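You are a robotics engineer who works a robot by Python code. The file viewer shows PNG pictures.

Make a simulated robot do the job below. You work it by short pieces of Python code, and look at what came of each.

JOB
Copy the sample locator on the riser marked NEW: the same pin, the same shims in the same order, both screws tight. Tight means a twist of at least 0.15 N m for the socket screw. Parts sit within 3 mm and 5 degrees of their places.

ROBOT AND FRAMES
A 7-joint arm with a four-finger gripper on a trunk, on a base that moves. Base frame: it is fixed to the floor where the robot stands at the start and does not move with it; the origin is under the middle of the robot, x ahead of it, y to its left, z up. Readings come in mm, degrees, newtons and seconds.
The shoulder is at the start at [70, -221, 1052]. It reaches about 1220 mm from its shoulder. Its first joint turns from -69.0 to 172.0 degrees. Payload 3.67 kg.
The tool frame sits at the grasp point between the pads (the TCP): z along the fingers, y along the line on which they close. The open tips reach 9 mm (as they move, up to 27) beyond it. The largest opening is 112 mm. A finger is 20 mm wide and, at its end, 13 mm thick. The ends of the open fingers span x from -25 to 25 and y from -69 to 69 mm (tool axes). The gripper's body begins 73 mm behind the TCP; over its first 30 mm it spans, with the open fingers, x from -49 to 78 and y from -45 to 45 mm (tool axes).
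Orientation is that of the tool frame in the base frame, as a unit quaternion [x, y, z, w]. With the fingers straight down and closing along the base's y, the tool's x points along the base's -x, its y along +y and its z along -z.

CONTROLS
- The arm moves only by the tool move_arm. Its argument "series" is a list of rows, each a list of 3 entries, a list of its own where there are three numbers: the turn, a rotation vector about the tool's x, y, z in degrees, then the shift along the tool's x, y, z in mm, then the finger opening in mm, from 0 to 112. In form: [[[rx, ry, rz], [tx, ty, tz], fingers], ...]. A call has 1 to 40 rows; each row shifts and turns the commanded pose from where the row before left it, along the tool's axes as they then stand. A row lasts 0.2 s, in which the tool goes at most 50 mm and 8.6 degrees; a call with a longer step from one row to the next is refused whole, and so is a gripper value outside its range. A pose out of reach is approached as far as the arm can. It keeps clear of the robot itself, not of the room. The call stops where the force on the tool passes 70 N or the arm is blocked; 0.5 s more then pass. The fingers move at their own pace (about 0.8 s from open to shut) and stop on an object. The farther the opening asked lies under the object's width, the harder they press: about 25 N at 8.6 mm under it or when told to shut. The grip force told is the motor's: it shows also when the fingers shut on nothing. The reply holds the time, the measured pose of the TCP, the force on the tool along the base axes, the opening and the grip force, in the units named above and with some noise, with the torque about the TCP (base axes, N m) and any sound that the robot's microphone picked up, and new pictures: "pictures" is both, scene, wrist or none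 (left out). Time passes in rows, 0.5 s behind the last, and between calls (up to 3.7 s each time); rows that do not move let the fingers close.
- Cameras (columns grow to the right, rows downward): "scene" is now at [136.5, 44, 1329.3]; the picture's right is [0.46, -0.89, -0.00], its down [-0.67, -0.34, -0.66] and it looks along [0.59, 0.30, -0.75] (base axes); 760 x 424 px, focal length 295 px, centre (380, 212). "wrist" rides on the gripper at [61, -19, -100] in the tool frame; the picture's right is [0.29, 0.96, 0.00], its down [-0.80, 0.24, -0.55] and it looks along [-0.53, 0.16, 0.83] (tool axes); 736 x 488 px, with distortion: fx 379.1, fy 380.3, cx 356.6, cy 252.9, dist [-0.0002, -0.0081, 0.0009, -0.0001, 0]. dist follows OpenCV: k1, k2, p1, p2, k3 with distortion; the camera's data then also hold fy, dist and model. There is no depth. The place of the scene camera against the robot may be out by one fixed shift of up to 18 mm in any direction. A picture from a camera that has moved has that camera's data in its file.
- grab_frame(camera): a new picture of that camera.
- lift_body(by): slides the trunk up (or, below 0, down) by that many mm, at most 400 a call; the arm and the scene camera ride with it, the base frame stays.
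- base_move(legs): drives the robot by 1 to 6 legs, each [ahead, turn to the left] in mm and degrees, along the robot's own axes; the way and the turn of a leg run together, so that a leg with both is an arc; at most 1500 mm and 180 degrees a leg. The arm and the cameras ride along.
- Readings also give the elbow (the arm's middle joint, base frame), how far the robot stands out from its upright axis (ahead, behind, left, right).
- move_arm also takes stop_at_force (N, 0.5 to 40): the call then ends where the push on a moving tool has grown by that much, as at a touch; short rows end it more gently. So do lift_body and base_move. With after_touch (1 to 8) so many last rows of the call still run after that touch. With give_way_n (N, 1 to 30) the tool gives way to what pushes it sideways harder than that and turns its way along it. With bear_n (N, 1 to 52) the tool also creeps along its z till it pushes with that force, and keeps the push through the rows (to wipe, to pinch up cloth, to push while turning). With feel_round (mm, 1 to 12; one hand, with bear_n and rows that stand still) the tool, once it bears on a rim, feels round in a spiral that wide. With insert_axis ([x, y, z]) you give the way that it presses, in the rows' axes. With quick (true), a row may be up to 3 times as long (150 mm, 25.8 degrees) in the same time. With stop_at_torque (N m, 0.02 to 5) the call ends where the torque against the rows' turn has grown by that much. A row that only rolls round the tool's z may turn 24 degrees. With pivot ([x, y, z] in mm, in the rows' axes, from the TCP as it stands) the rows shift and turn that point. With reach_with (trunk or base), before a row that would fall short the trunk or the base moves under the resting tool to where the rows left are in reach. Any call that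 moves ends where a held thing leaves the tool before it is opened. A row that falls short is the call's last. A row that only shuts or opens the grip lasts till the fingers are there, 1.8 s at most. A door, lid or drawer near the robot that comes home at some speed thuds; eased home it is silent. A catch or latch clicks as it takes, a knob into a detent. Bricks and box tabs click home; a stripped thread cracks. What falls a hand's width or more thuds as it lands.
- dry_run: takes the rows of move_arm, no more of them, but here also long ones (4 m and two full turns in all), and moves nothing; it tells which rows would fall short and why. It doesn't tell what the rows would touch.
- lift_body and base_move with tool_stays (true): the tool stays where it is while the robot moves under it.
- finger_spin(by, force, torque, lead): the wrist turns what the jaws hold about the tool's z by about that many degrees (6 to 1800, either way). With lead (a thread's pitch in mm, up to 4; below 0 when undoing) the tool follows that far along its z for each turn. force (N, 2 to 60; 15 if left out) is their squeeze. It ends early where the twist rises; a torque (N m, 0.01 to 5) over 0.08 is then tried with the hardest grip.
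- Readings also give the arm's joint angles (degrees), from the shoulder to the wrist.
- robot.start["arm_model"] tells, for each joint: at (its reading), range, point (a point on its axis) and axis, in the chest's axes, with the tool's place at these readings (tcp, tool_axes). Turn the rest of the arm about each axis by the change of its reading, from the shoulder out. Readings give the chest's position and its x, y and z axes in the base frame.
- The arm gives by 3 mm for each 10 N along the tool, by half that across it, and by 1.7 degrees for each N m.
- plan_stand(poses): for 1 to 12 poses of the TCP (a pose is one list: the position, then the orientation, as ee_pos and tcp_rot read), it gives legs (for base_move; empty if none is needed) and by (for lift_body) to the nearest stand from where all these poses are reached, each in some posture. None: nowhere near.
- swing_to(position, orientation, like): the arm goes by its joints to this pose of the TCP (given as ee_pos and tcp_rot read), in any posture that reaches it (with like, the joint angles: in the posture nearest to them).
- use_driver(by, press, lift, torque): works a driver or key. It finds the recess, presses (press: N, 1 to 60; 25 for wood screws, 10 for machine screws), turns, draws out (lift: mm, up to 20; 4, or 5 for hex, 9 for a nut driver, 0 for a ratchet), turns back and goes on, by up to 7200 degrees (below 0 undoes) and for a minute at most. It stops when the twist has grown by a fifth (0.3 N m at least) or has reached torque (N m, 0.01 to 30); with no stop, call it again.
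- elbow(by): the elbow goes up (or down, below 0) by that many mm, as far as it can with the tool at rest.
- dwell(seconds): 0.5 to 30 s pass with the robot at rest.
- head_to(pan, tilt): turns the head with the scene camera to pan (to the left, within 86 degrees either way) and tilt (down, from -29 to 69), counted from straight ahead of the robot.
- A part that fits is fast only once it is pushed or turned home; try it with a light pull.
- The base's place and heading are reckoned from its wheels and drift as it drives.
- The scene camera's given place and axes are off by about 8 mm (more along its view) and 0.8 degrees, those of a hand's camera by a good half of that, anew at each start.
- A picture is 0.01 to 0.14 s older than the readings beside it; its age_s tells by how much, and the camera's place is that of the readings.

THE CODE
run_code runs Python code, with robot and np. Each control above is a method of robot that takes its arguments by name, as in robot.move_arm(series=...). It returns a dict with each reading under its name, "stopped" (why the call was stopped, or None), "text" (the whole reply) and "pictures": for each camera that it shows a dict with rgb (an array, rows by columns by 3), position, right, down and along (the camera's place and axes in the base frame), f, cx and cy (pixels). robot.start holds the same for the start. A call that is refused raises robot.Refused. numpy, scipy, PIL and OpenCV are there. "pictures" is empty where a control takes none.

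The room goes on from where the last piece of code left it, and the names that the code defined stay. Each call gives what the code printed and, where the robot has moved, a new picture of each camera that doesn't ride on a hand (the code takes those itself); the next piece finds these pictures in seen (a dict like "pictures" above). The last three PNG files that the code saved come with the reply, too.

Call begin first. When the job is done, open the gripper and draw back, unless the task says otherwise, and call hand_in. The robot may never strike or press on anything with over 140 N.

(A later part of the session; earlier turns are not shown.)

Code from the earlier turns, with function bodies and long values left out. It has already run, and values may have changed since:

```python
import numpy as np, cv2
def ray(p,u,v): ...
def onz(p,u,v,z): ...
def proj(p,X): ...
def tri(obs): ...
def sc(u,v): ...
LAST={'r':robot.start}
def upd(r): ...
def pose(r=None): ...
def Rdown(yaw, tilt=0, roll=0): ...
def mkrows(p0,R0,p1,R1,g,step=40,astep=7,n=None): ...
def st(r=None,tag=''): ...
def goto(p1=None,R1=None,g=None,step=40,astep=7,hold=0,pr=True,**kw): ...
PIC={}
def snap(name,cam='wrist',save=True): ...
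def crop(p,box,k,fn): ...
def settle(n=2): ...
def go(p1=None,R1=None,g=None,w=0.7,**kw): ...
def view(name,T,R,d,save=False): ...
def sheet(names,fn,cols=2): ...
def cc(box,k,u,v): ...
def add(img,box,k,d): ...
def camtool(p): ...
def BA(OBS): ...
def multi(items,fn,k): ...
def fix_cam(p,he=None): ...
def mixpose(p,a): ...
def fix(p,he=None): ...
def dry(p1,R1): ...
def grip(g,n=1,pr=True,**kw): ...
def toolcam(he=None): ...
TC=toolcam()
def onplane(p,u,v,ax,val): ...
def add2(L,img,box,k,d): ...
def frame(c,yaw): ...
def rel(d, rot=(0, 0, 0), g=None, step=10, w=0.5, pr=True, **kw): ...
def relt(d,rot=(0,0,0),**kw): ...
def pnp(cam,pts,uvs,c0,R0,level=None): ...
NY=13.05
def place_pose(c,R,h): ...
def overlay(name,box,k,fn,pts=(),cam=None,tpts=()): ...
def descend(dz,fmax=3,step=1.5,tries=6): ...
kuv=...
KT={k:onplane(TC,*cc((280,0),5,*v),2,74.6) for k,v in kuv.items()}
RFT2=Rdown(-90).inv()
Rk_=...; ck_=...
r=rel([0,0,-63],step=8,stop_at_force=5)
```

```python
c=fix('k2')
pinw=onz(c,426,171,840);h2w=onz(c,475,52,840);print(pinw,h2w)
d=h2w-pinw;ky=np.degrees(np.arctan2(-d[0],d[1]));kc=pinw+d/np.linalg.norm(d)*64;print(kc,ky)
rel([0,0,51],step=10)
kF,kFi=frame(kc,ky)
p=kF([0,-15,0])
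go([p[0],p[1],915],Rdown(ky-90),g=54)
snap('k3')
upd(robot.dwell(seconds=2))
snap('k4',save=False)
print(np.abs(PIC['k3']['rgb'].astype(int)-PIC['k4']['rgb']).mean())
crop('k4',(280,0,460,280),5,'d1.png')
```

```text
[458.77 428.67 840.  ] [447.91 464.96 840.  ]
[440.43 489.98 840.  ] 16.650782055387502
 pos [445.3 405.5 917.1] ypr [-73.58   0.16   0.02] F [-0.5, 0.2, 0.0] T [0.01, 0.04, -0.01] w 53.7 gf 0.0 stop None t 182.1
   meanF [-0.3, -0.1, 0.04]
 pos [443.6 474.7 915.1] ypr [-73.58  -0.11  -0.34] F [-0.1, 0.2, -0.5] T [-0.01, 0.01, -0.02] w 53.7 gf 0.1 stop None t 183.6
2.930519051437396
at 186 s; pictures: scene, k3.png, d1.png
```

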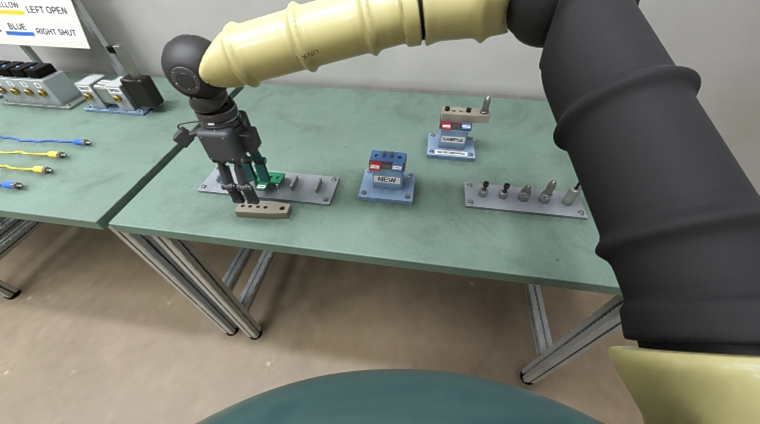

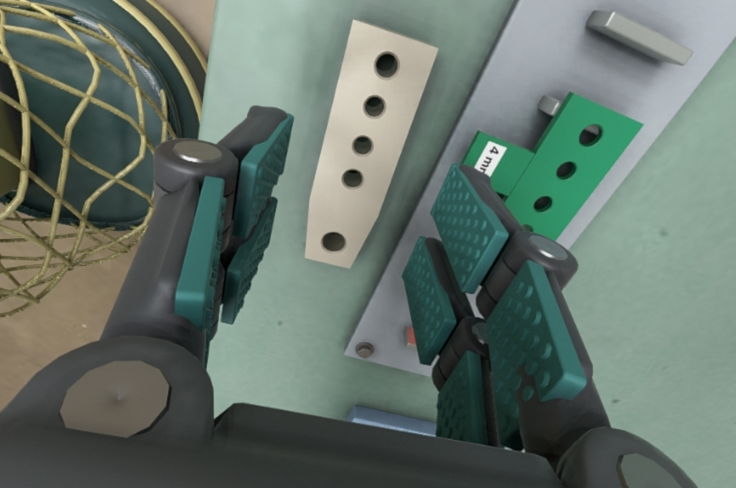

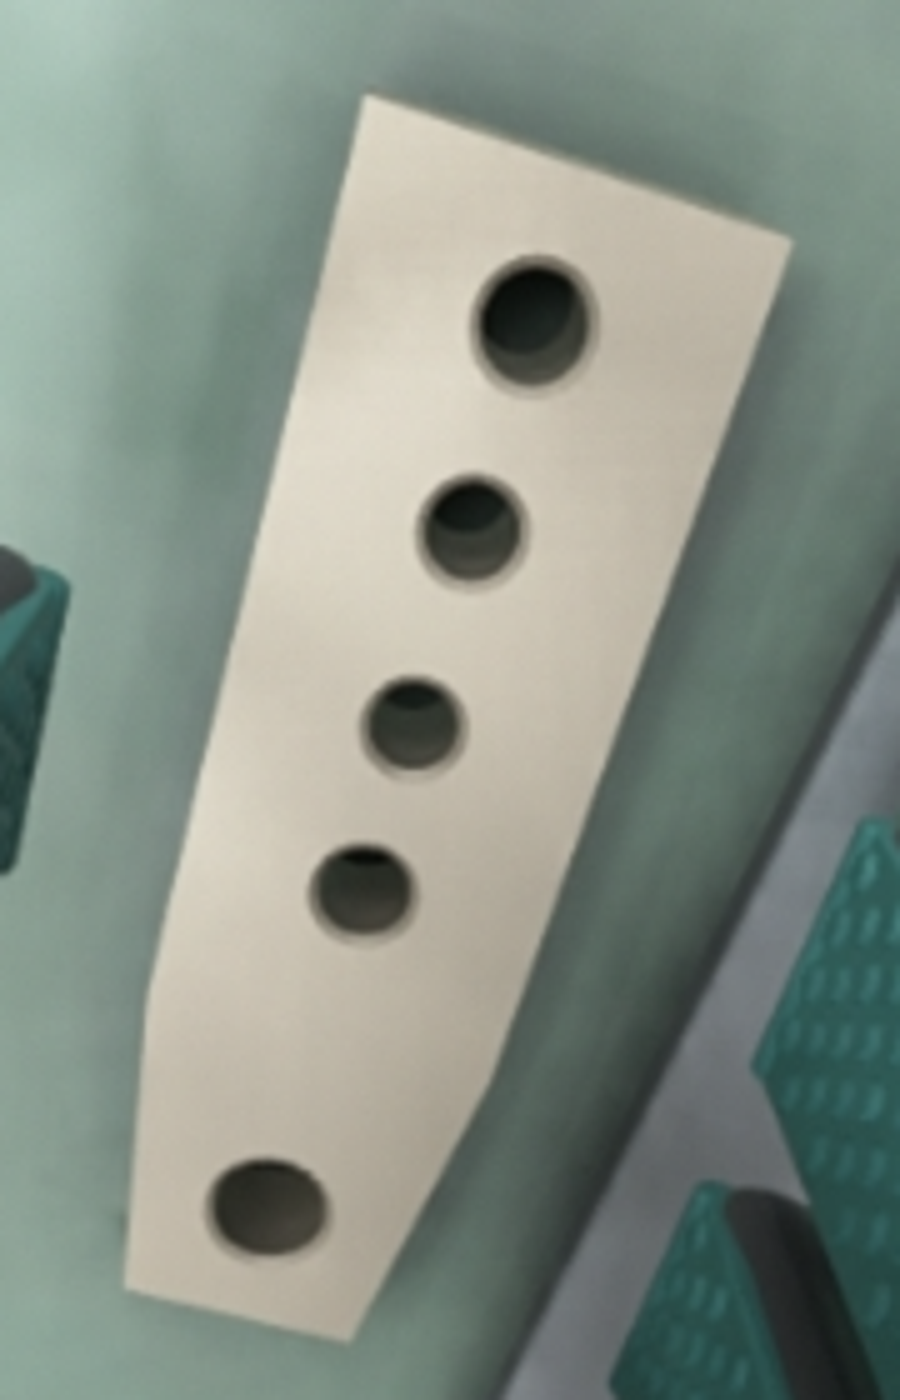

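```python
kuv=dict(h1=(534,324),d1=(472,530),d2=(413,727),h2=(363,894),pin=(268,1209))
KP=[(0,26,0),(0,9,0),(0,-9,0),(0,-26,0),(0,-64,0)]
ck_,Rk_=pnp(TC,KP,[cc((280,0),5,*kuv[k]) for k in ['h1','d1','d2','h2','pin']],[15,0,74],RFT2,level=10)
print('green tab end',onplane(TC,479,131,2,915-848),onplane(TC,461,165,2,915-848))
print('tray edge',onplane(TC,520,0,2,915-828),onplane(TC,345,352,2,915-828),onplane(TC,440,165,2,915-828))
```

```text
pnp [15.21  0.99 75.57  0.    0.   -0.37] rms 0.15
green tab end [29.   46.66 67.  ] [12.81 45.79 67.  ]
tray edge [78.12 46.39 87.  ] [-142.93   33.89   87.  ] [ 4.1  43.16 87.  ]
at 186 s; pictures: none, as the robot has not moved
```

```python
relt([0.2,0.8,0],rot=(0,0,-0.37),g=46)
r=rel([0,0,-42],step=8,stop_at_force=5)
snap('k5')
if not r['stopped']:
    r=rel([0,0,-21],step=3,stop_at_force=4)
    snap('k6')
```

```text
pos [446.6 474.6 913.2] ypr [-73.01  -0.11  -0.34] F [0.1, -0.4, 0.2] T [-0.01, -0.01, -0.01] w 45.4 gf 0.0 stop None t 186.7
   meanF [-0.03, -0.1, 0.01]
 pos [447.6 475.  873.2] ypr [-73.01  -0.11  -0.34] F [0.1, 0.3, -0.4] T [0.01, -0.01, -0.01] w 45.4 gf 0.0 stop None t 189.3
   meanF [-0.59, 0.19, -0.35]
 pos [446.1 475.2 852.4] ypr [-73.01  -0.11  -0.34] F [0.1, -0.1, -0.4] T [0.01, 0.0, -0.06] w 45.4 gf 0.0 stop None t 191.5
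   meanF [0.32, 0.17, 0.0]
at 192 s; pictures: scene, k5.png, k6.png
```

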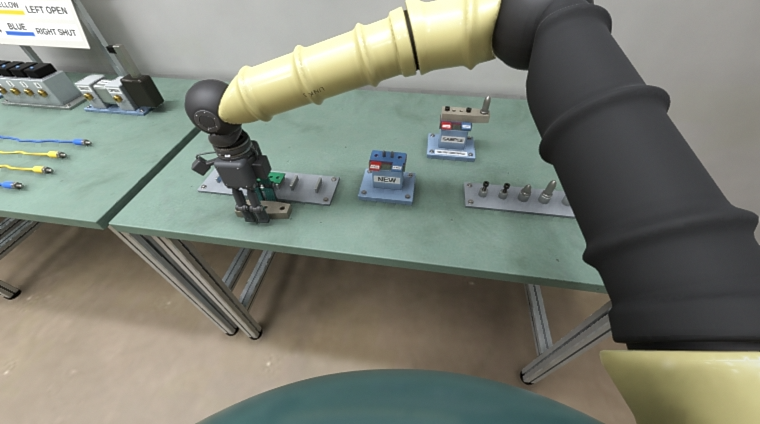

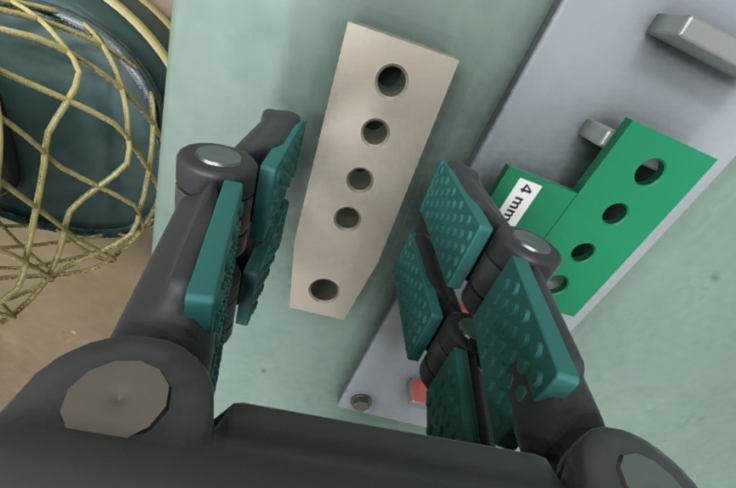

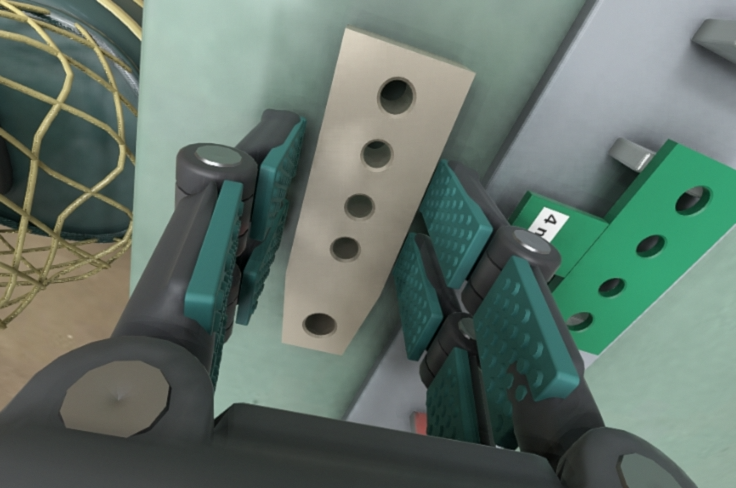

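```python
grip(40,1); grip(20,3)
upd(robot.dwell(seconds=0.5))
rel([0,0,40],step=5)
snap('k7')
crop('k7',(270,0,500,370),4,'d1.png')
```

```text
pos [446.3 475.2 852.2] ypr [-73.01  -0.11  -0.34] F [-0.9, -0.1, 0.2] T [-0.02, 0.02, -0.02] w 39.6 gf 0.0 stop None t 192.1
 pos [446.4 475.1 852.2] ypr [-73.01   0.05  -0.32] F [-0.9, -1.4, 2.9] T [-0.34, 0.05, -0.03] w 35.8 gf 25.4 stop None t 193.1
 pos [446.3 475.6 890.1] ypr [-73.01   0.05  -0.32] F [-0.2, 0.1, -6.1] T [0.01, -0.03, 0.04] w 35.8 gf 24.8 stop None t 196.1
   meanF [0.08, -0.05, -5.52]
at 196 s; pictures: scene, k7.png, d1.png
```

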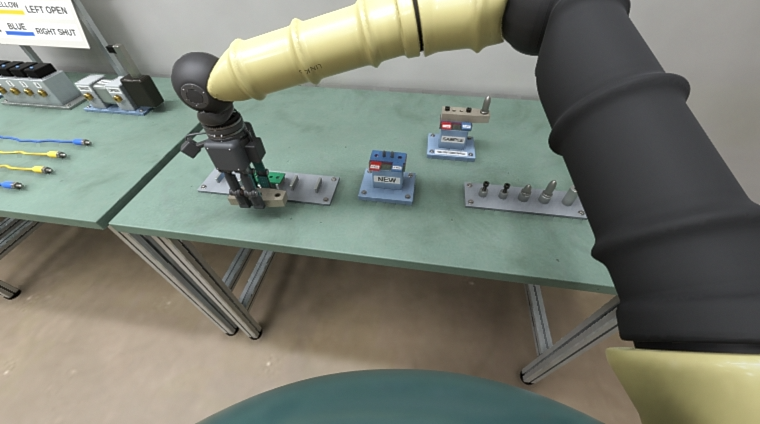

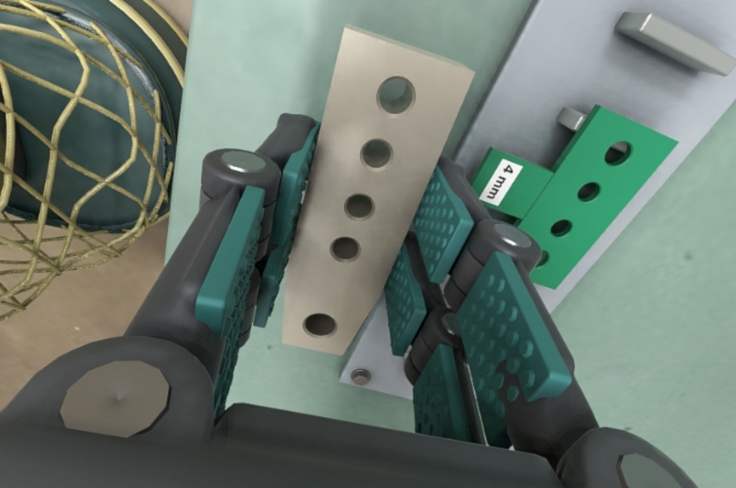

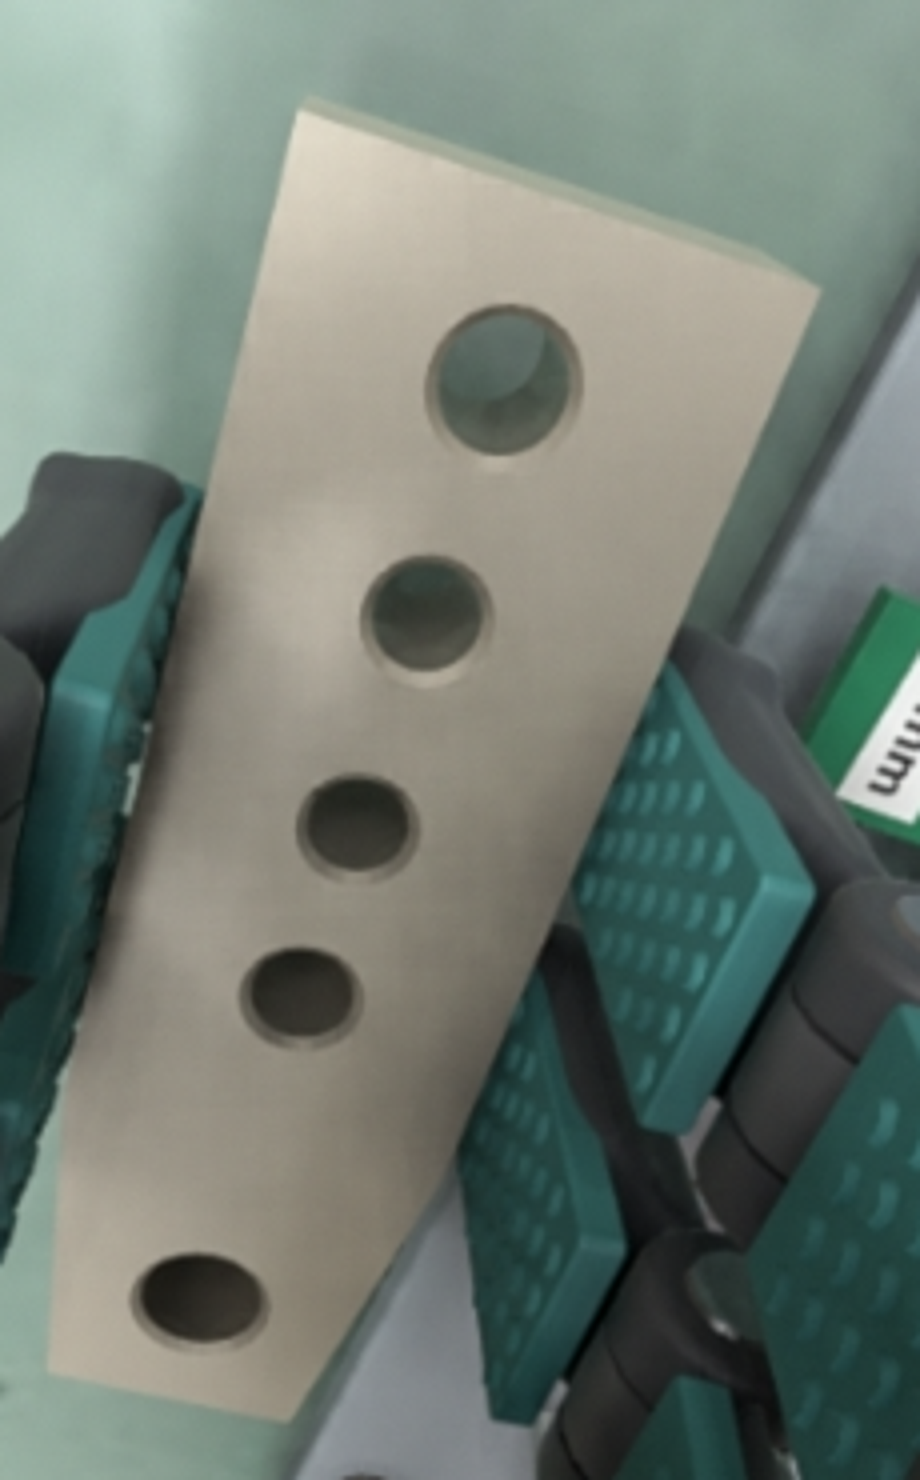

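```python
kuv=dict(h1=(504,387),d1=(427,620),d2=(358,829),h2=(301,998),pin=(201,1303),FL=(298,110),BL=(821,291),FR=(48,1372),BR=(289,1422))
KP2=KP+[(-18,38,0),(18,38,0),(-13.2,-78.5,0),(13.2,-78.5,0)]
uv=[cc((270,0),4,*kuv[k]) for k in ['h1','d1','d2','h2','pin','FL','BL','FR','BR']]
ck_,Rk_=pnp(TC,KP2,uv,[15,0,13],RFT2)
ck_,Rk_=pnp(TC,KP2,uv,[15,0,13],RFT2,level=3)
NC=np.array([623.1,242.6,910.]);nF,nFi=frame(NC,NY)
p,R=place_pose(ck_,Rk_,70);print(p)
go([446,475,1000],None,step=20)
go([p[0],p[1],1000],R,step=20)
go(p,R,step=10)
snap('k8')
RP=[(22,40,0),(-22,40,0),(22,-40,0),(-22,-40,0),(-38,51,-75),(38,51,-75),(38,-51,-75),(-38,-51,-75),(-46,35,2),(-46,13,2),(-46,-13,5),(-46,-35,5),(18,38,5),(-18,38,5)]
overlay('k8',(200,0,560,340),4,'d1.png',[nF(v) for v in RP],tpts=[ck_+Rk_.apply(v) for v in KP2])
```

```text
pnp [14.91 -0.52 12.45 -0.64 -0.02 -0.06] rms 0.3
pnp [14.92 -0.52 12.41 -0.03  0.   -0.05] rms 0.3
[626.96 228.18 992.41]
 pos [ 444.   474.4 1002.4] ypr [-73.01   0.05  -0.32] F [-0.1, -0.1, -5.6] T [0.0, 0.01, 0.03] w 35.8 gf 24.9 stop None t 198.5
 pos [ 627.2  227.  1000.7] ypr [-77.09  -0.18   0.14] F [0.2, -0.5, -5.8] T [-0.01, 0.0, 0.0] w 35.8 gf 24.5 stop None t 202.8
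 pos [627.6 228.8 991.7] ypr [-77.09  -0.18   0.14] F [1.0, -0.8, -6.0] T [0.02, 0.05, -0.02] w 35.8 gf 24.3 stop None t 204.1
at 204 s; pictures: scene, k8.png, d1.png
```

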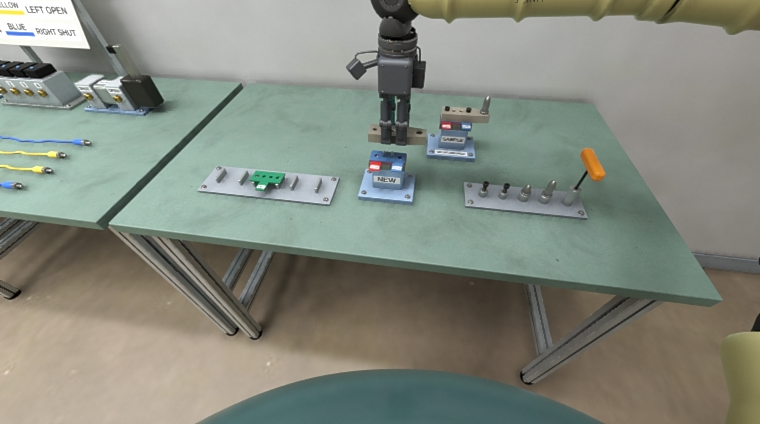

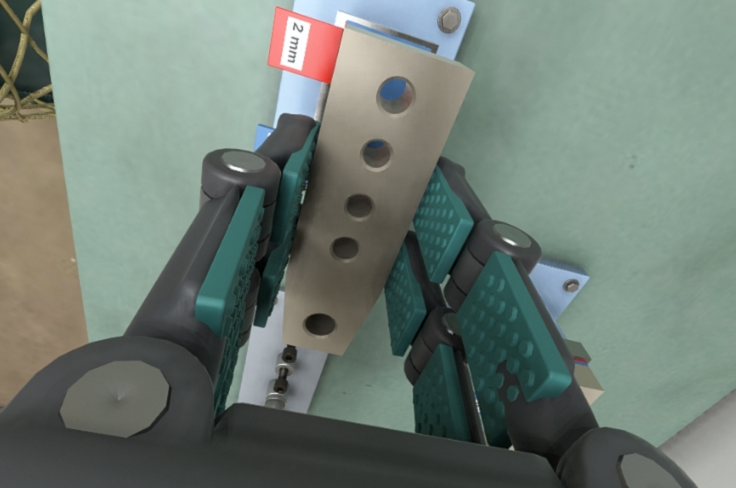

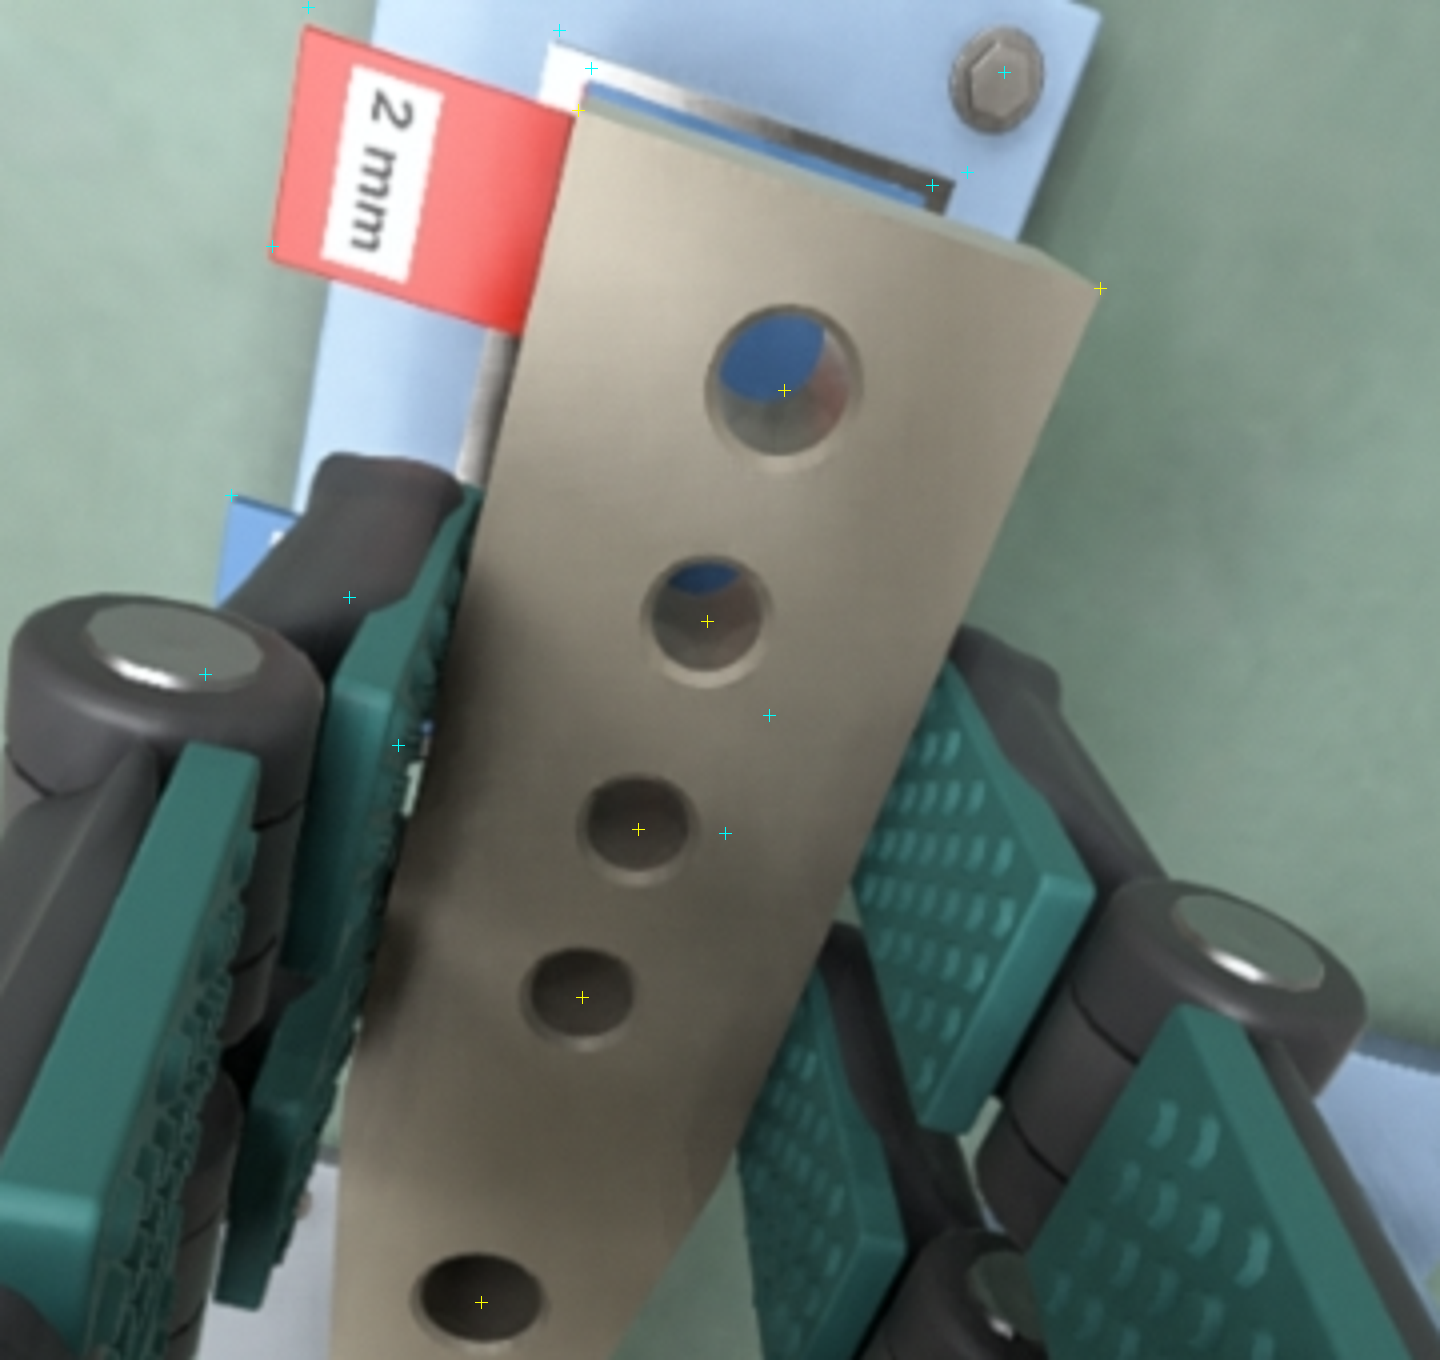

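```python
zt=pose()[0][2]-910
for n,uv,dz,nom in [('tFL',(550,43),0,(-22,40,0)),('tBL',(955,181),0,(22,40,0)),('bBL',(996,80),75,(38,51,0)),('sFL',(585,82),-5,(-18,38,0))]:
    X=onplane(TC,*cc((200,0),4,*uv),2,zt+dz); print(n,X-(ck_+Rk_.apply(nom)))
r=rel([0,0,-26],step=4,stop_at_force=4)
snap('k9')
overlay('k9',(240,0,520,160),6,'d1.png',[nF(v) for v in RP],tpts=[ck_+Rk_.apply(v) for v in KP2])
```

```text
tFL [-1.38 -1.28 69.28]
tBL [-1.16 -1.58 69.3 ]
bBL [ -1.04  -1.67 144.31]
sFL [-1.39 -0.95 64.28]
 pos [626.  228.4 965.3] ypr [-77.09  -0.18   0.14] F [-0.1, -0.2, -5.6] T [0.0, -0.03, 0.0] w 35.8 gf 24.6 stop None t 206.3
   meanF [-0.28, 0.09, -5.69]
at 206 s; pictures: scene, k9.png, d1.png
```

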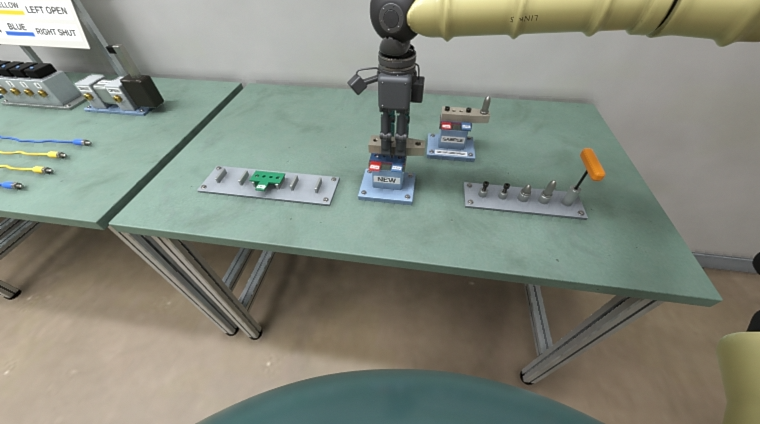

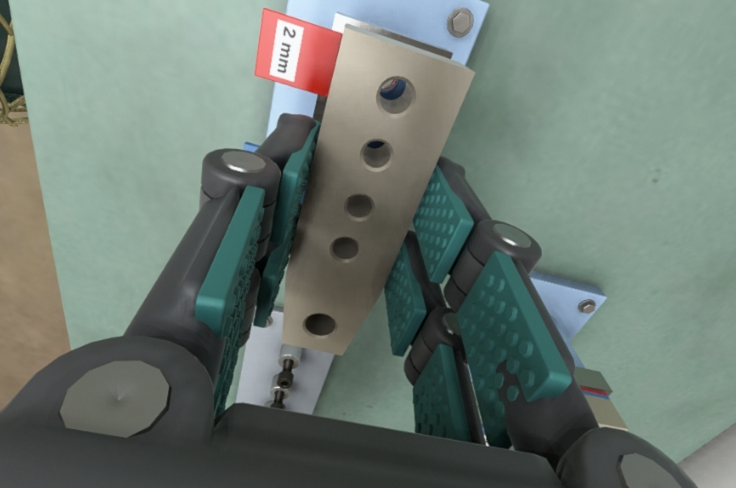

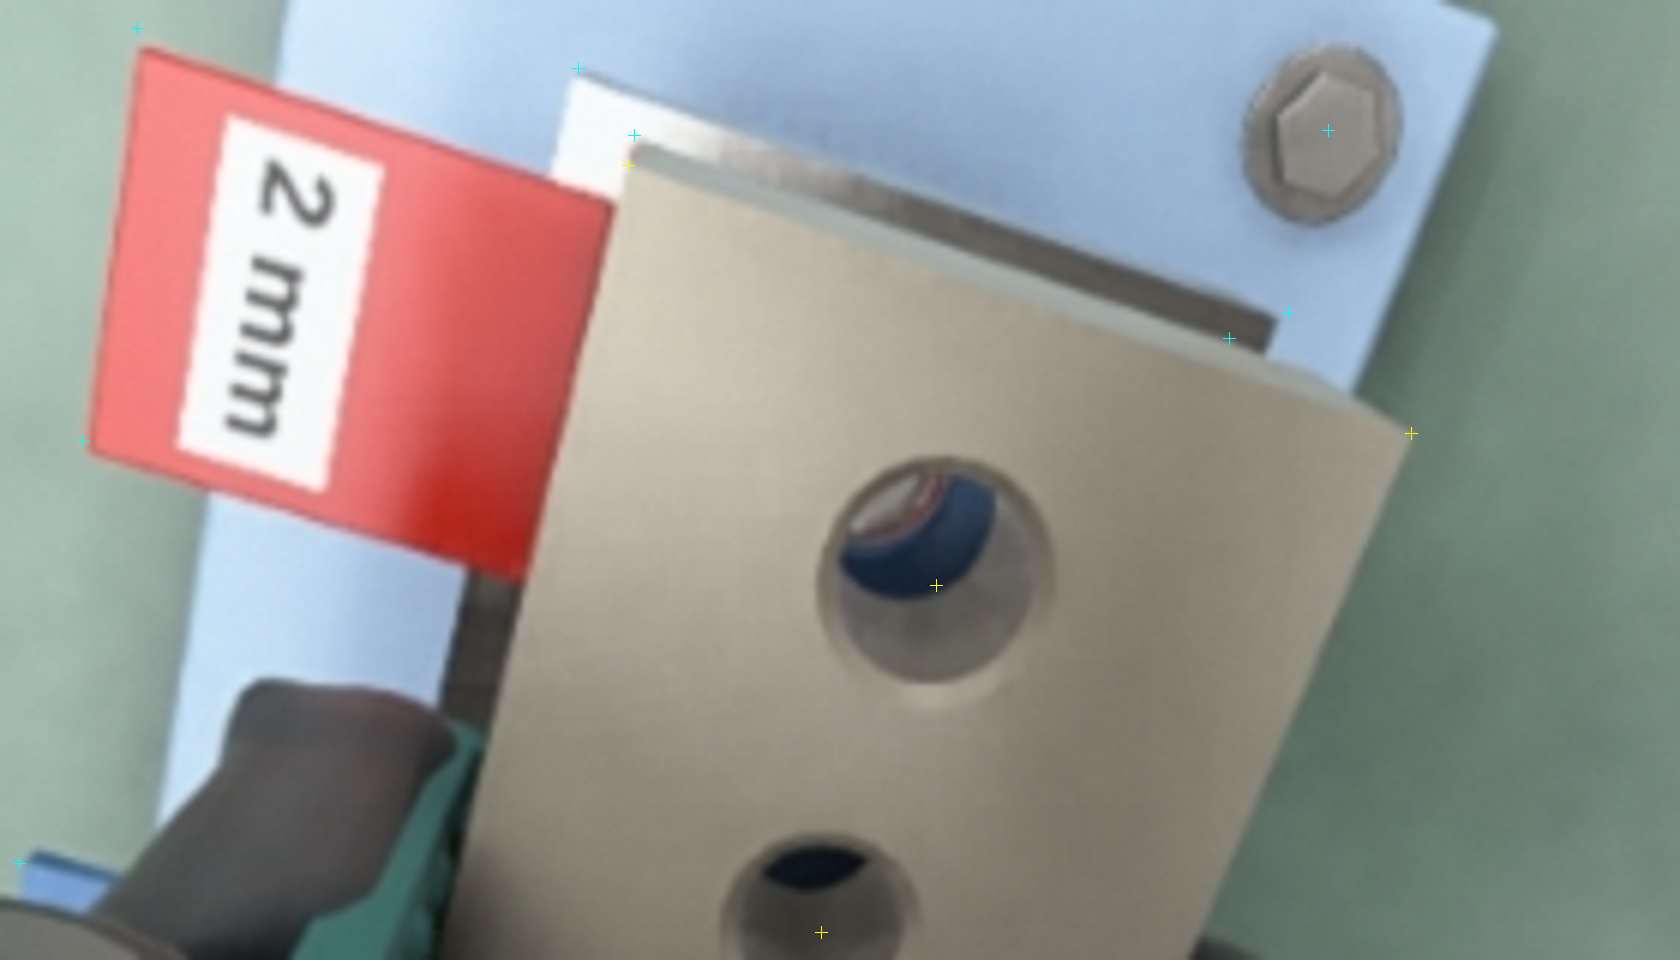

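```python
zt=pose()[0][2]-910;E=[]
for n,uv,dz,nom in [('tFL',(574,76),0,(-22,40,0)),('tBL',(1279,320),0,(22,40,0)),('bBL',(1322,136),75,(38,51,0))]:
    X=onplane(TC,*cc((240,0),6,*uv),2,zt+dz); E.append(X-(ck_+Rk_.apply(nom)));print(n,E[-1])
e=np.mean(E,0)
relt([e[0],e[1],0])
def descend(z1,fmax=3,step=1.5,tries=8,F0=(0,0,0),fz=1.5):
    for i in range(tries):
        d=z1-pose()[0][2]
        if d>-0.7: break
        r=rel([0,0,d],step=step,stop_at_force=fmax)
        F=np.array(LAST['r']['mean force'])-F0
        if not r['stopped']: break
        if F[2]>fz and F[2]>0.8*np.linalg.norm(F[:2]): print('pushes back'); break
        if np.linalg.norm(F[:2])>1: rel(np.r_[np.clip(F[:2]*0.2,-1,1),0])
descend(945,fmax=4,F0=np.array([0,0,-5.6]))
snap('k10')
```

```text
tFL [-1.21 -0.74 42.88]
tBL [-1.2  -1.01 42.9 ]
bBL [ -1.    -1.07 117.91]
 pos [625.6 227.9 965.2] ypr [-77.09  -0.18   0.14] F [0.3, 0.5, -4.8] T [-0.01, -0.01, 0.01] w 35.8 gf 25.1 stop None t 207.3
   meanF [0.18, 0.36, -5.38]
STOP pos [626.7 226.5 951.5] ypr [-77.09  -0.18   0.14] F [-0.6, -0.6, -5.5] T [0.01, 0.04, 0.03] w 35.8 gf 24.9 stop stopped in row 12: the force on the tool changed by as much as was asked; the commanded pose now lies on the row's line, as far along as the tool got t 210.2
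 pos [626.2 226.6 951.3] ypr [-77.09  -0.27   0.21] F [0.8, 0.0, -6.0] T [-0.01, -0.03, -0.04] w 35.8 gf 24.6 stop None t 210.7
   meanF [-0.3, -0.33, -5.48]
STOP pos [626.3 227.2 946.2] ypr [-77.09  -0.16  -0.02] F [-1.4, 0.7, -5.1] T [0.04, 0.04, 0.07] w 35.8 gf 24.4 stop stopped in row 5: the force on the tool changed by as much as was asked; the commanded pose now lies on the row's line, as far along as the tool got t 212.5
 pos [626.3 227.1 946.2] ypr [-77.09  -0.16  -0.02] F [-0.9, 0.5, -4.9] T [0.05, 0.05, 0.06] w 35.8 gf 25.5 stop None t 213.0
   meanF [-1.7, -0.13, -6.04]
 pos [625.9 227.3 946.3] ypr [-77.25  -0.11   0.23] F [0.9, -0.7, -3.8] T [0.03, -0.03, -0.06] w 35.8 gf 24.9 stop None t 213.8
   meanF [0.98, -0.46, -4.9]
 pos [625.9 227.1 946.1] ypr [-76.93   0.05   0.25] F [1.4, 0.8, -3.0] T [0.06, -0.01, 0.01] w 35.8 gf 24.3 stop None t 214.7
   meanF [2.22, 1.19, -2.89]
at 215 s; pictures: scene, k10.png
```

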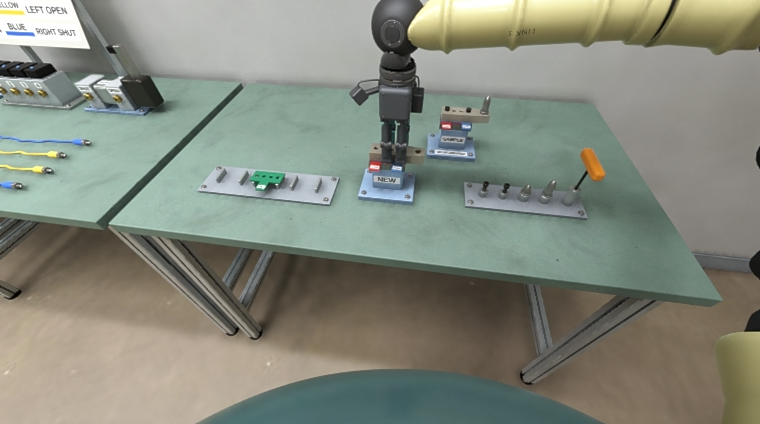

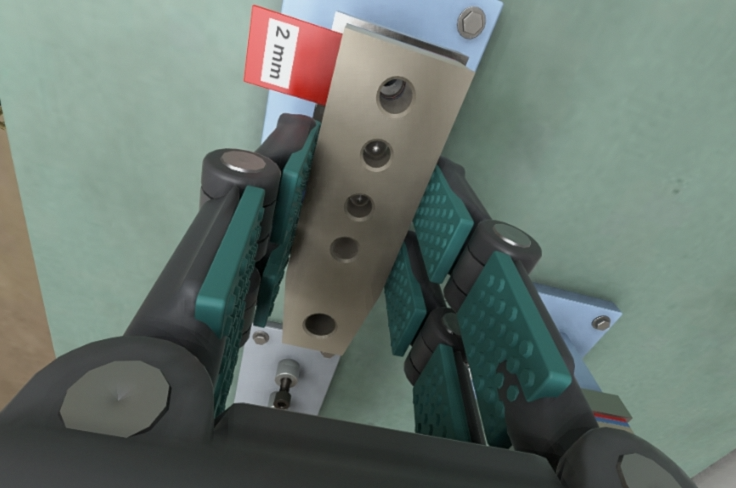

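```python
r=rel([0.2,0.1,-4],step=0.7,stop_at_force=8)
```

```text
STOP pos [626.1 227.1 946. ] ypr [-76.93  -0.07  -0.09] F [-0.4, -3.8, -4.1] T [0.02, 0.02, -0.01] w 35.8 gf 24.9 stop stopped in row 5: the force on the tool changed by as much as was asked; the commanded pose now lies on the row's line, as far along as the tool got t 216.3
 pos [626.1 227.1 946. ] ypr [-76.93  -0.07  -0.09] F [0.5, -2.5, -4.4] T [0.01, 0.08, -0.02] w 35.8 gf 24.3 stop None t 216.8
   meanF [-0.11, -2.77, -3.67]
at 217 s; pictures: scene
```

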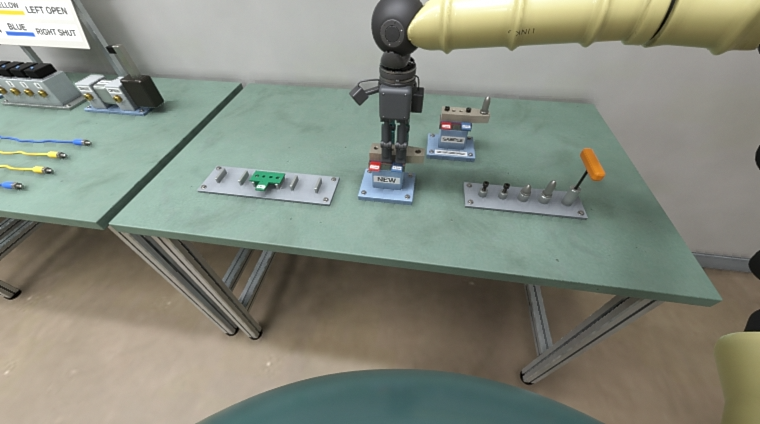

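```python
print(pose()[0]+pose()[1].apply(ck_))
grip(42,1);grip(56,2)
rel([0,0,60],step=10)
snap('k11',save=False)
go([560,200,1030],Rdown(-30),g=112)
view('k12',nF([0,-15,15]),Rdown(13,-35),70)
go([580,60,1060],Rdown(10,-10))
view('p1',[700,-25,860],Rdown(13,-20),110)
view('p2',[700,-25,860],Rdown(13,20),130)
sheet(['k11','k12','p1','p2'],'c.png')
crop('k12',(220,130,520,340),5,'d1.png')
```

```text
[622.21 241.49 933.57]
 pos [626.3 229.9 945.9] ypr [-76.76   0.09  -0.07] F [0.6, 0.6, 0.6] T [0.01, -0.03, -0.02] w 41.9 gf 0.1 stop None t 217.5
 pos [626.7 229.4 945.6] ypr [-76.93  -0.07  -0.09] F [0.4, 0.0, 0.0] T [-0.01, -0.01, 0.02] w 55.7 gf 0.1 stop None t 218.3
 pos [ 625.8  228.1 1006.3] ypr [-76.93   0.     0.  ] F [-0.2, -0.4, 0.0] T [0.03, -0.01, 0.02] w 55.7 gf 0.1 stop None t 220.5
   meanF [0.17, 0.11, -0.21]
 pos [ 560.9  198.  1029. ] ypr [-30.38  -0.25  -0.05] F [-0.1, 0.1, -0.2] T [0.02, -0.01, 0.01] w 111.9 gf 0.1 stop None t 223.0
 pos [566.6 204.  952.3] ypr [ 13.   -34.83   0.38] F [-0.2, -0.1, -0.3] T [-0.01, 0.01, 0.04] w 111.9 gf 0.2 stop None t 226.0
 pos [ 578.5   59.1 1061.1] ypr [ 10.14 -10.14   0.02] F [-0.1, -1.0, 0.6] T [-0.01, 0.0, 0.01] w 111.9 gf 0.0 stop None t 228.1
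 pos [619.2 -59.2 925.1] ypr [ 12.71 -19.82  -0.  ] F [0.2, -0.5, -0.4] T [0.0, -0.03, -0.03] w 111.9 gf 0.1 stop None t 230.6
 pos [677.  -52.3 985.4] ypr [13.2  19.94  0.1 ] F [-0.6, -0.3, 0.1] T [0.01, -0.03, 0.03] w 111.9 gf 0.0 stop None t 233.4
at 233 s; pictures: scene, c.png, d1.png
```

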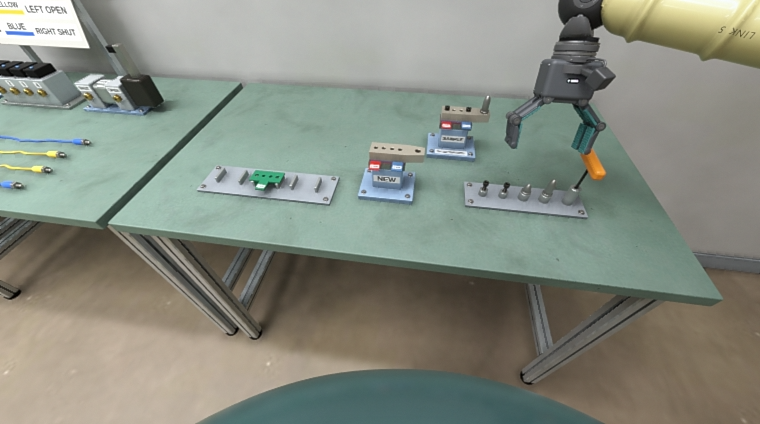

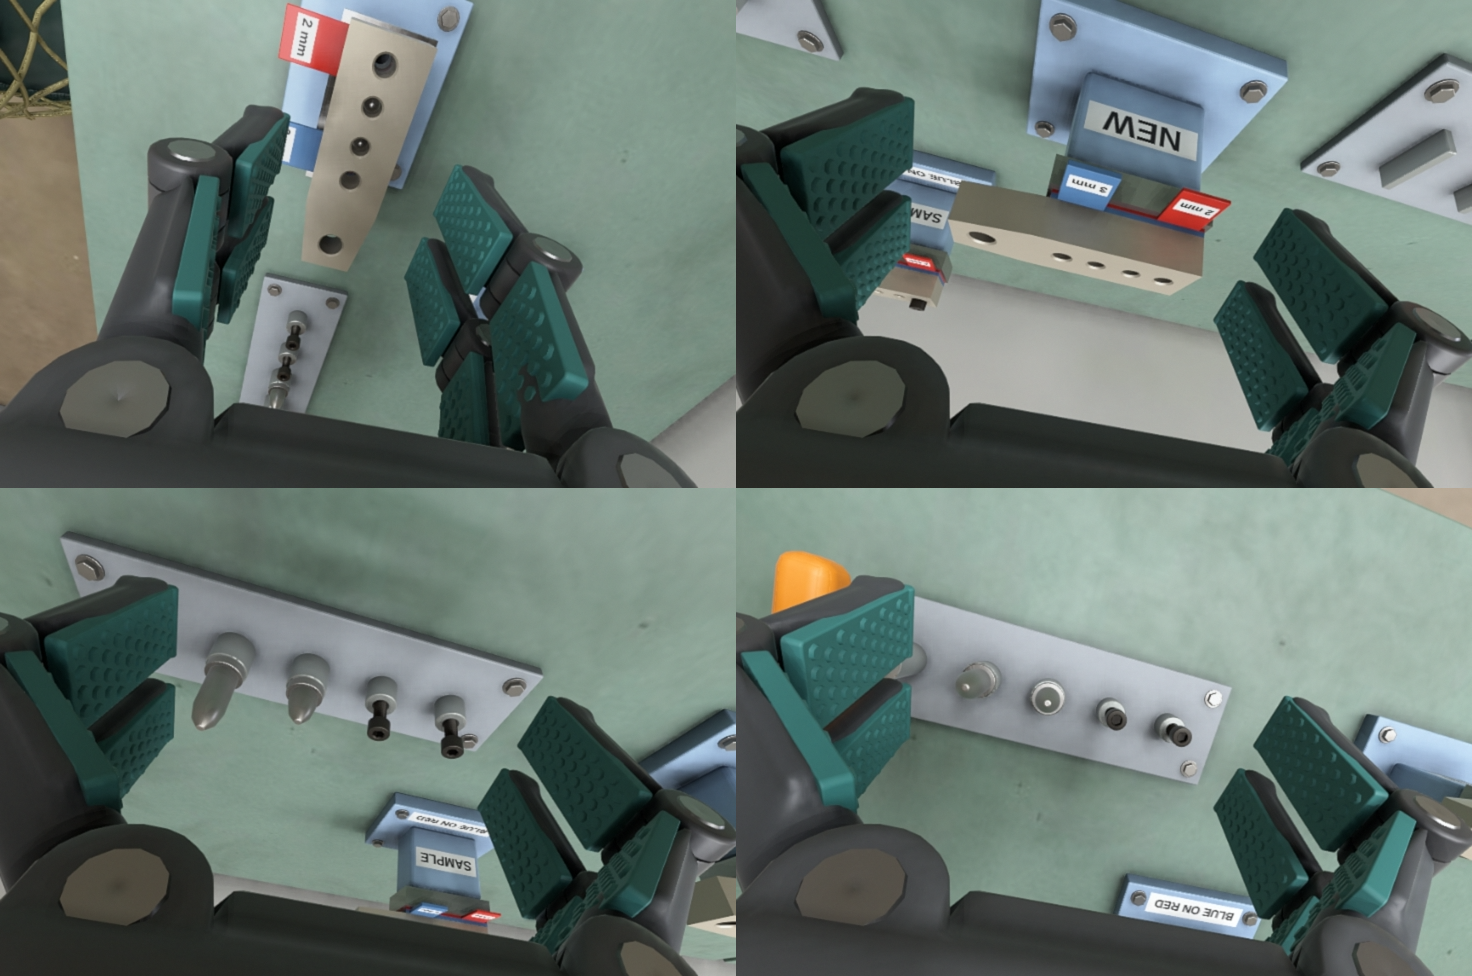

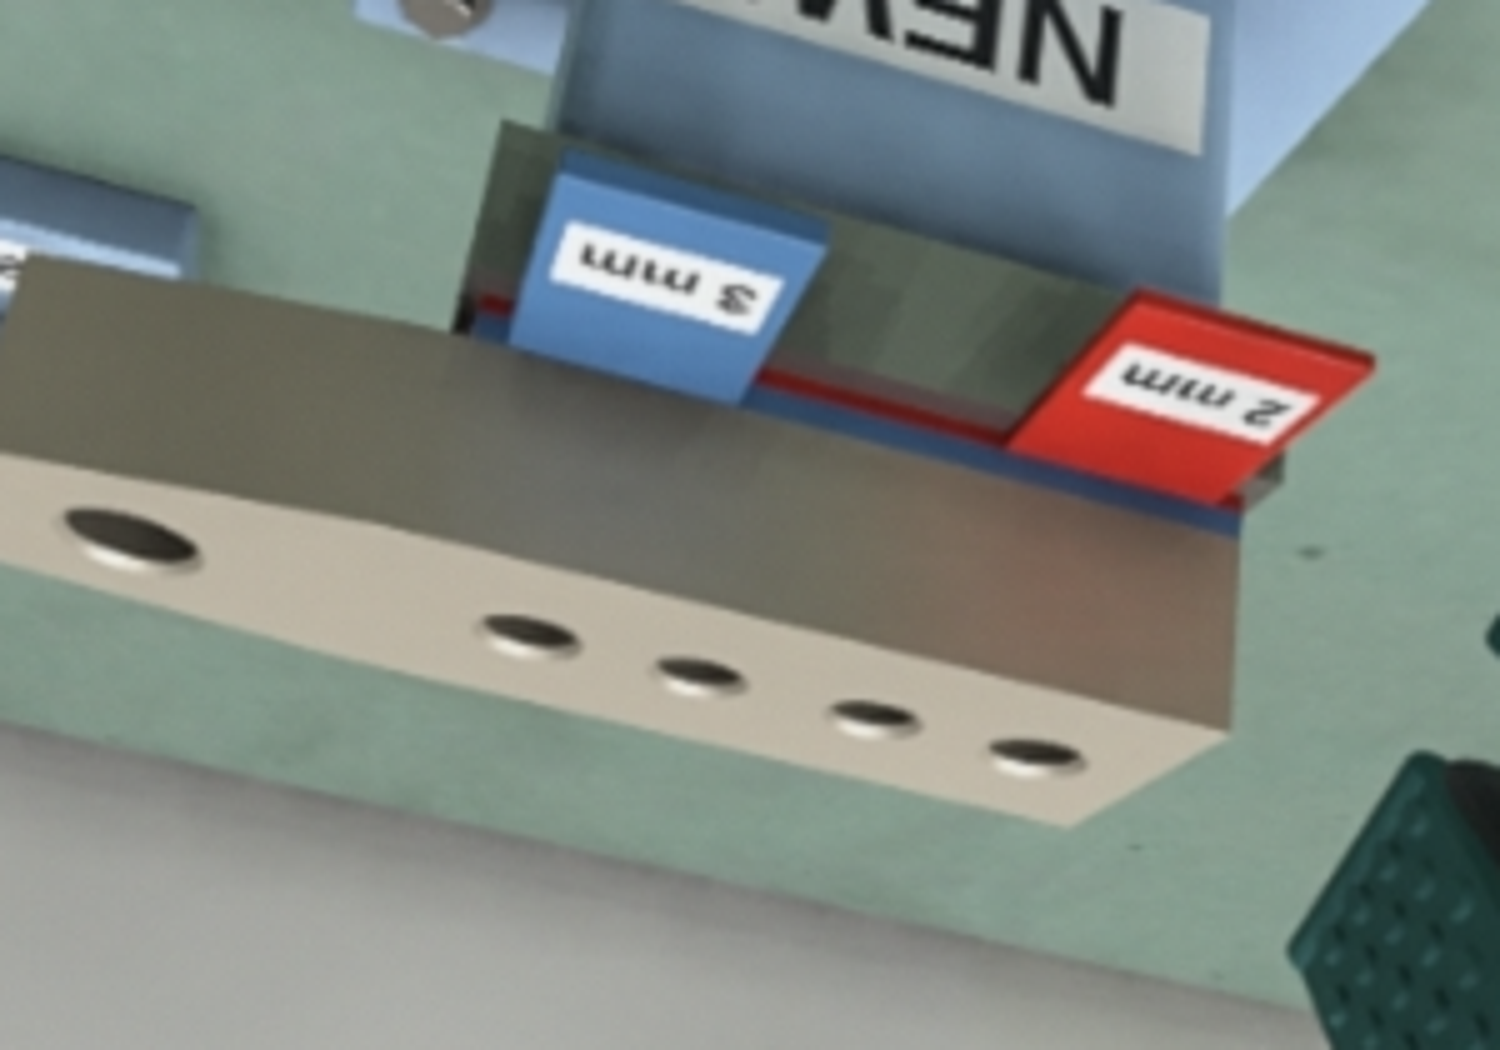

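```python
crop('p1',(170,120,490,290),6,'d1.png');crop('p2',(190,150,510,310),6,'d2.png')
multi([('a2',(250,150,80,100)),('a3',(390,310,80,100)),('a4b',(380,320,80,100))],'d3.png',8)
```

```text
at 233 s; pictures: d1.png, d2.png, d3.png
```

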